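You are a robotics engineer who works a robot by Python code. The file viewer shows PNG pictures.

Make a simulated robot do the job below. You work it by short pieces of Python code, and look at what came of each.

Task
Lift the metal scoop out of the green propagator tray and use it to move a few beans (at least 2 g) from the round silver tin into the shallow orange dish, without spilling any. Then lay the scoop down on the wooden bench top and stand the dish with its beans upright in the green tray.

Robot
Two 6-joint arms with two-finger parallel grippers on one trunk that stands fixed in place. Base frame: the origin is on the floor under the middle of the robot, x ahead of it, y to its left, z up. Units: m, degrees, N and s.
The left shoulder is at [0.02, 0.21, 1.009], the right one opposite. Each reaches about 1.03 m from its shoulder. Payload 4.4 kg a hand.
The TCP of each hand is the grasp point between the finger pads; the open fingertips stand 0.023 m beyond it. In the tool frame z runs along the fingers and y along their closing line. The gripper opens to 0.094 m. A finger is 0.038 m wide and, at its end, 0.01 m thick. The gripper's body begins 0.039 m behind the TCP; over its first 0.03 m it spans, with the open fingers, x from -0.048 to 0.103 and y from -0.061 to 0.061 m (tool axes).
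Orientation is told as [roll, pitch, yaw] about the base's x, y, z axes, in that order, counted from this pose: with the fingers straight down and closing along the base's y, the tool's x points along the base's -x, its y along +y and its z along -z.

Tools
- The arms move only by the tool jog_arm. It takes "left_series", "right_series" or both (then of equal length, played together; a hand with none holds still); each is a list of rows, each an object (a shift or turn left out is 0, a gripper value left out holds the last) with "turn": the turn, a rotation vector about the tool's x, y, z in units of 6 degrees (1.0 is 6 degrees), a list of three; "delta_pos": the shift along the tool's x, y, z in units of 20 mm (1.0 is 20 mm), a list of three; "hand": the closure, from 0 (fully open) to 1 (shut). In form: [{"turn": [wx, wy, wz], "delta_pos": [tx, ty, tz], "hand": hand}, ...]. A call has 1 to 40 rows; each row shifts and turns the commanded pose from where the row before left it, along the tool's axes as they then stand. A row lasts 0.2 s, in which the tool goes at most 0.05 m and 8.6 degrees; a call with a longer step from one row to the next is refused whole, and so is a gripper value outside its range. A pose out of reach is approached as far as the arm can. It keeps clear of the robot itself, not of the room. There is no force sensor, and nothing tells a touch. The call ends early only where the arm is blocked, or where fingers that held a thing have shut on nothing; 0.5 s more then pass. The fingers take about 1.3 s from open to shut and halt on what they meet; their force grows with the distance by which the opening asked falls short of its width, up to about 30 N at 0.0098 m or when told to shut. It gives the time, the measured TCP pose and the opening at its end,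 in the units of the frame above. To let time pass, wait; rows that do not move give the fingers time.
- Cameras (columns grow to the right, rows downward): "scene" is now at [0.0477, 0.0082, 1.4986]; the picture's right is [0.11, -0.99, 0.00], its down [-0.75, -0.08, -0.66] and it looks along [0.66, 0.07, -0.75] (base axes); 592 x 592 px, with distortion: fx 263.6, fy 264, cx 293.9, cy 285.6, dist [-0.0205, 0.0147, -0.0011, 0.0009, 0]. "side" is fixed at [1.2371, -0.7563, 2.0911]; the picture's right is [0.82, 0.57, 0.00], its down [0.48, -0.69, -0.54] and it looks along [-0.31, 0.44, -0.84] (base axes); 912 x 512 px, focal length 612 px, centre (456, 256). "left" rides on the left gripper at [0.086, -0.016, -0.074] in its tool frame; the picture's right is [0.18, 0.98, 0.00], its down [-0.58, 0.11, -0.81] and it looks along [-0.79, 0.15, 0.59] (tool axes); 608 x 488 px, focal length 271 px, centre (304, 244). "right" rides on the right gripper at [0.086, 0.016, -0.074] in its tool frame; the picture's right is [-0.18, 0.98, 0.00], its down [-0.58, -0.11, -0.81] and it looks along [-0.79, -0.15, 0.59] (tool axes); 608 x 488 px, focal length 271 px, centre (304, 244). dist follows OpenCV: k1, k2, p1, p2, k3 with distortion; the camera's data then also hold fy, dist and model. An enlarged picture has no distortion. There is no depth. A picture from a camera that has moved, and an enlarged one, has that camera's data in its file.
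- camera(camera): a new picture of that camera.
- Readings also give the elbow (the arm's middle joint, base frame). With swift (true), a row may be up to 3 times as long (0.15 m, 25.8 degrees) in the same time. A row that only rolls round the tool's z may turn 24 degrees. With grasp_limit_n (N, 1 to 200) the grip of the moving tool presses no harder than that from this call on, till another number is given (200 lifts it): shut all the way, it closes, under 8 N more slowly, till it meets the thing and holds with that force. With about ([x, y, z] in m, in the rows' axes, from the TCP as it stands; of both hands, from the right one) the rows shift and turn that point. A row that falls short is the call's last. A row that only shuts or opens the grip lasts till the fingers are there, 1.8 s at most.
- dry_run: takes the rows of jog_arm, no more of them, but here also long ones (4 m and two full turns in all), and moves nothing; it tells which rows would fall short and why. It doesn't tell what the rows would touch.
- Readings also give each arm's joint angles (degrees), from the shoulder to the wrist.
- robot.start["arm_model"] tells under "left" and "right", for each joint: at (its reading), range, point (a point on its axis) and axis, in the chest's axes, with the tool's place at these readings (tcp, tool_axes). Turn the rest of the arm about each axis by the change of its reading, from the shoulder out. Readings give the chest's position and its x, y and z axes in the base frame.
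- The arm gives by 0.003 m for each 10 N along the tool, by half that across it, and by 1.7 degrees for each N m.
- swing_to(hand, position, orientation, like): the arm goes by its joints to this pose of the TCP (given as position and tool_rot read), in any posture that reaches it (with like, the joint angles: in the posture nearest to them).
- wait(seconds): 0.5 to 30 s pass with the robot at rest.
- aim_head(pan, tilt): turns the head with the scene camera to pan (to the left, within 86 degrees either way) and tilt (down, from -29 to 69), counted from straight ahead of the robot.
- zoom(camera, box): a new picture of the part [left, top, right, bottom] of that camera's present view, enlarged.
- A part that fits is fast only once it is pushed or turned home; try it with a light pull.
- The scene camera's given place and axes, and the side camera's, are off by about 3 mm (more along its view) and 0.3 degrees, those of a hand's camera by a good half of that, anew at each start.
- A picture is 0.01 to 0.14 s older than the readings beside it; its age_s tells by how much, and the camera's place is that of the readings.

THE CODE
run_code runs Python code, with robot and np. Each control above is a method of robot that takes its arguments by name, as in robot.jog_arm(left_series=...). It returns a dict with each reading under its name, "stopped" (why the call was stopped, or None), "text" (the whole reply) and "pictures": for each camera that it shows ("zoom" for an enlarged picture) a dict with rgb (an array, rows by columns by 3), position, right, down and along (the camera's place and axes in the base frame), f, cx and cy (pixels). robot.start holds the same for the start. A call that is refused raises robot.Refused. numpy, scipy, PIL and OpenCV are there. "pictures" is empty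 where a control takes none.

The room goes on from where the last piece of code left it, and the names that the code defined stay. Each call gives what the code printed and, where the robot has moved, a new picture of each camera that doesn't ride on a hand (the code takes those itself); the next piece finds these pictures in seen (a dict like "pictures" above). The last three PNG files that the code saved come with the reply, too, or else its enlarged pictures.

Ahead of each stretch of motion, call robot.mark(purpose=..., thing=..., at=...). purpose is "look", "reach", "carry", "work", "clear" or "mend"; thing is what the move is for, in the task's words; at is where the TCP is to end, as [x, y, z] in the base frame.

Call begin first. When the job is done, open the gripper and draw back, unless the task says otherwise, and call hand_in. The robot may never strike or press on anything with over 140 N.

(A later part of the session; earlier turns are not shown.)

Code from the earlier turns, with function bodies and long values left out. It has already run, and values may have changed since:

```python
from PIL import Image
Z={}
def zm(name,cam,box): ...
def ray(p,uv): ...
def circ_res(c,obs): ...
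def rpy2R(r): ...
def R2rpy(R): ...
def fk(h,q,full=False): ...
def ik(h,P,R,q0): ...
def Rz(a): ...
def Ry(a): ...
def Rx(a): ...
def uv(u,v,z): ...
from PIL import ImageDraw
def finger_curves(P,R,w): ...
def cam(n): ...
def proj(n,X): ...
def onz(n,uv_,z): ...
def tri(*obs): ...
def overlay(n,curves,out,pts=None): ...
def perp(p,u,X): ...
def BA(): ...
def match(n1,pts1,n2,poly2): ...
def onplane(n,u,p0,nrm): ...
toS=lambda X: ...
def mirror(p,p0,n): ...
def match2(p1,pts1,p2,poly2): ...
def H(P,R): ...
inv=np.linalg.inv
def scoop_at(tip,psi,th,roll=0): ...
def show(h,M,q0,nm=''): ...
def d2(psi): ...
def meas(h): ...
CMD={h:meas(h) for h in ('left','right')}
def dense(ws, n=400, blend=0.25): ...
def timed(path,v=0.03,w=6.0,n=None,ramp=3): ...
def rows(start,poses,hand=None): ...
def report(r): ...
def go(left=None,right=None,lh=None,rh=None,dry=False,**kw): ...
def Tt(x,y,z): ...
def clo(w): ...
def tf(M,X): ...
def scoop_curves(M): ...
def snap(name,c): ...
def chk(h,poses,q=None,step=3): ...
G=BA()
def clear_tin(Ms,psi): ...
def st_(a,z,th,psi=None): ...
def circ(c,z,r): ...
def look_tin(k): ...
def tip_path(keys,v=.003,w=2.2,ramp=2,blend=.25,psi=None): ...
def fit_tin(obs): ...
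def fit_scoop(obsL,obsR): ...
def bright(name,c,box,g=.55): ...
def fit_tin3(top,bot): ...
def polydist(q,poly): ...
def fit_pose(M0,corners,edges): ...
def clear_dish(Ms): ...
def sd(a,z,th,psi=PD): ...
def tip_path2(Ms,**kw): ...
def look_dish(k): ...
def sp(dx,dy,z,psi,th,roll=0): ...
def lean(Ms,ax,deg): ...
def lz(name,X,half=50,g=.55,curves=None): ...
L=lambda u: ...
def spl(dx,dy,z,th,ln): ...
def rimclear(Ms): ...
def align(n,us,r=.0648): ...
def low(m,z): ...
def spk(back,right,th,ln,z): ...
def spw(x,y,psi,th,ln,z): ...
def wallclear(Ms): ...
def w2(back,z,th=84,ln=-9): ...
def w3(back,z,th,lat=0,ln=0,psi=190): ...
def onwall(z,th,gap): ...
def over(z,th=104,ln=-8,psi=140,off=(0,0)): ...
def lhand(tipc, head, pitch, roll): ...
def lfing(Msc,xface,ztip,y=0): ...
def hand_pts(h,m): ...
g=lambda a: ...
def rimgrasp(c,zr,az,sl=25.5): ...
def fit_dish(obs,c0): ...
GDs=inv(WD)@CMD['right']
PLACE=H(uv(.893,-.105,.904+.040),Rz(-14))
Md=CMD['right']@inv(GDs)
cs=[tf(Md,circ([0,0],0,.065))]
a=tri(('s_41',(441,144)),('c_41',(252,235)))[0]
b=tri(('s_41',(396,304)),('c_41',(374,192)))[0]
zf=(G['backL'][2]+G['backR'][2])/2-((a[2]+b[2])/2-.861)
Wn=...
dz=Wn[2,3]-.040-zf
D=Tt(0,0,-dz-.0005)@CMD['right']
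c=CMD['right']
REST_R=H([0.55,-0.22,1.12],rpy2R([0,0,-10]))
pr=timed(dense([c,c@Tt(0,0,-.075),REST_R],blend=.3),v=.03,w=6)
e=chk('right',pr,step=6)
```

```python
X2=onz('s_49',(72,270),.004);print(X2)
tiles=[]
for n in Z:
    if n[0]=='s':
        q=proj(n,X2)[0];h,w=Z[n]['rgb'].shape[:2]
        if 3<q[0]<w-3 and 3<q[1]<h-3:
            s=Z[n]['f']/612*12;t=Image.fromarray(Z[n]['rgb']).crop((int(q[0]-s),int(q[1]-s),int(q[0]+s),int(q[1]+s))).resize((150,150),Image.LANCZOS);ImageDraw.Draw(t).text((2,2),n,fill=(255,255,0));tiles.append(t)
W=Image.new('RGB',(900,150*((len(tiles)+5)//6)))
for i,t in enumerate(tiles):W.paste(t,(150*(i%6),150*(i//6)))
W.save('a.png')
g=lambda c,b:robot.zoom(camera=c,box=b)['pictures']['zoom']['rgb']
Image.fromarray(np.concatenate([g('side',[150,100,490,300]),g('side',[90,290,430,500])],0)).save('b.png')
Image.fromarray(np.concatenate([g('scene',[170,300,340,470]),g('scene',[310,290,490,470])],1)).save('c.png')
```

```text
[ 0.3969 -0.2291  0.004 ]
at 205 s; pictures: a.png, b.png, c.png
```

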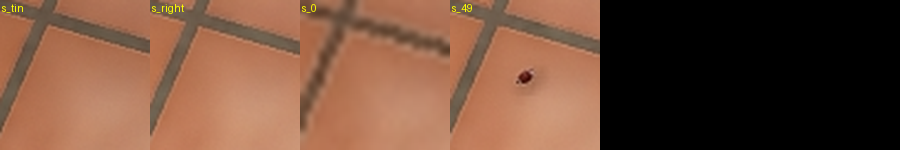

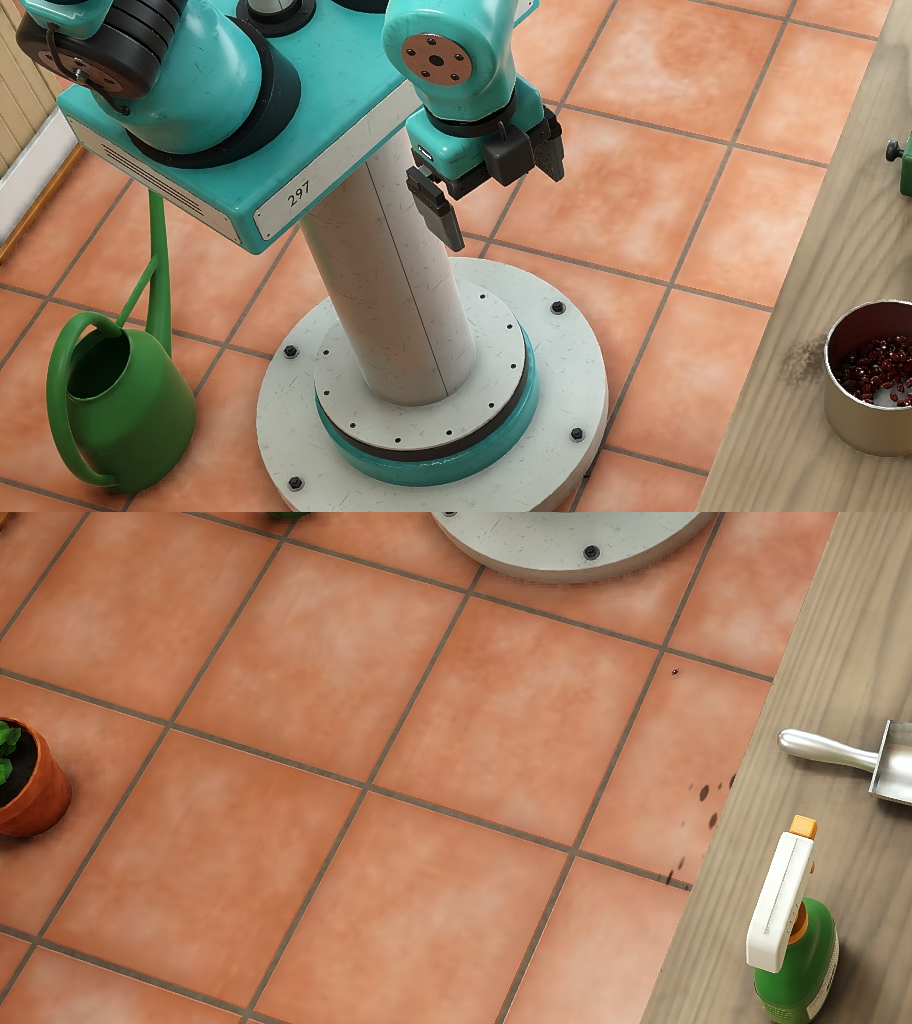

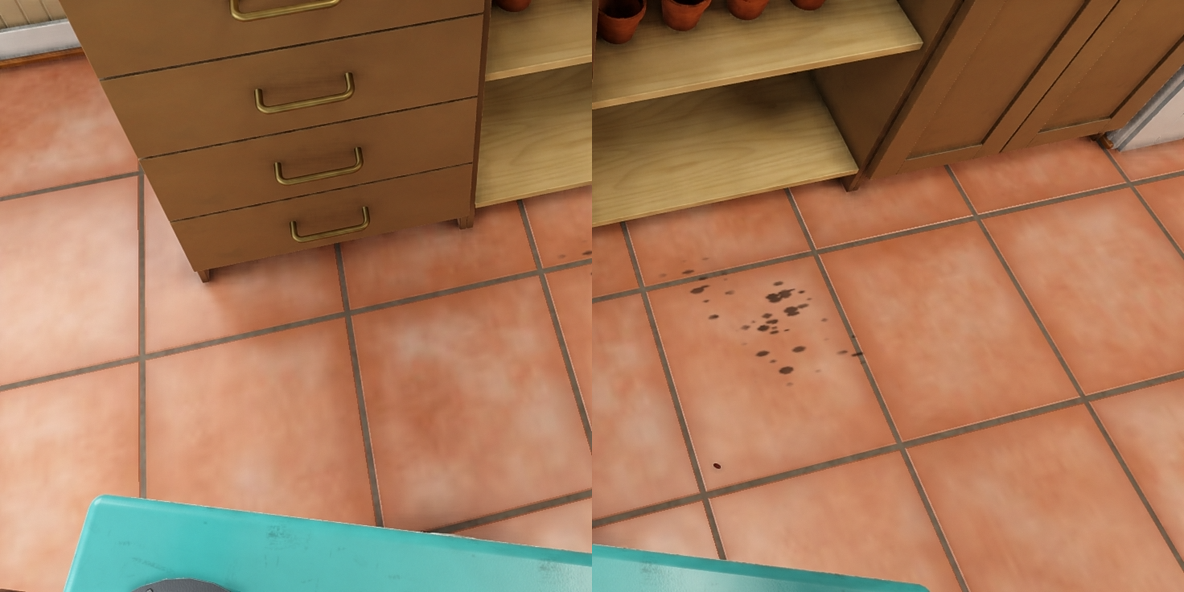

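Request:
hand_in()

```text
Handed in.
```

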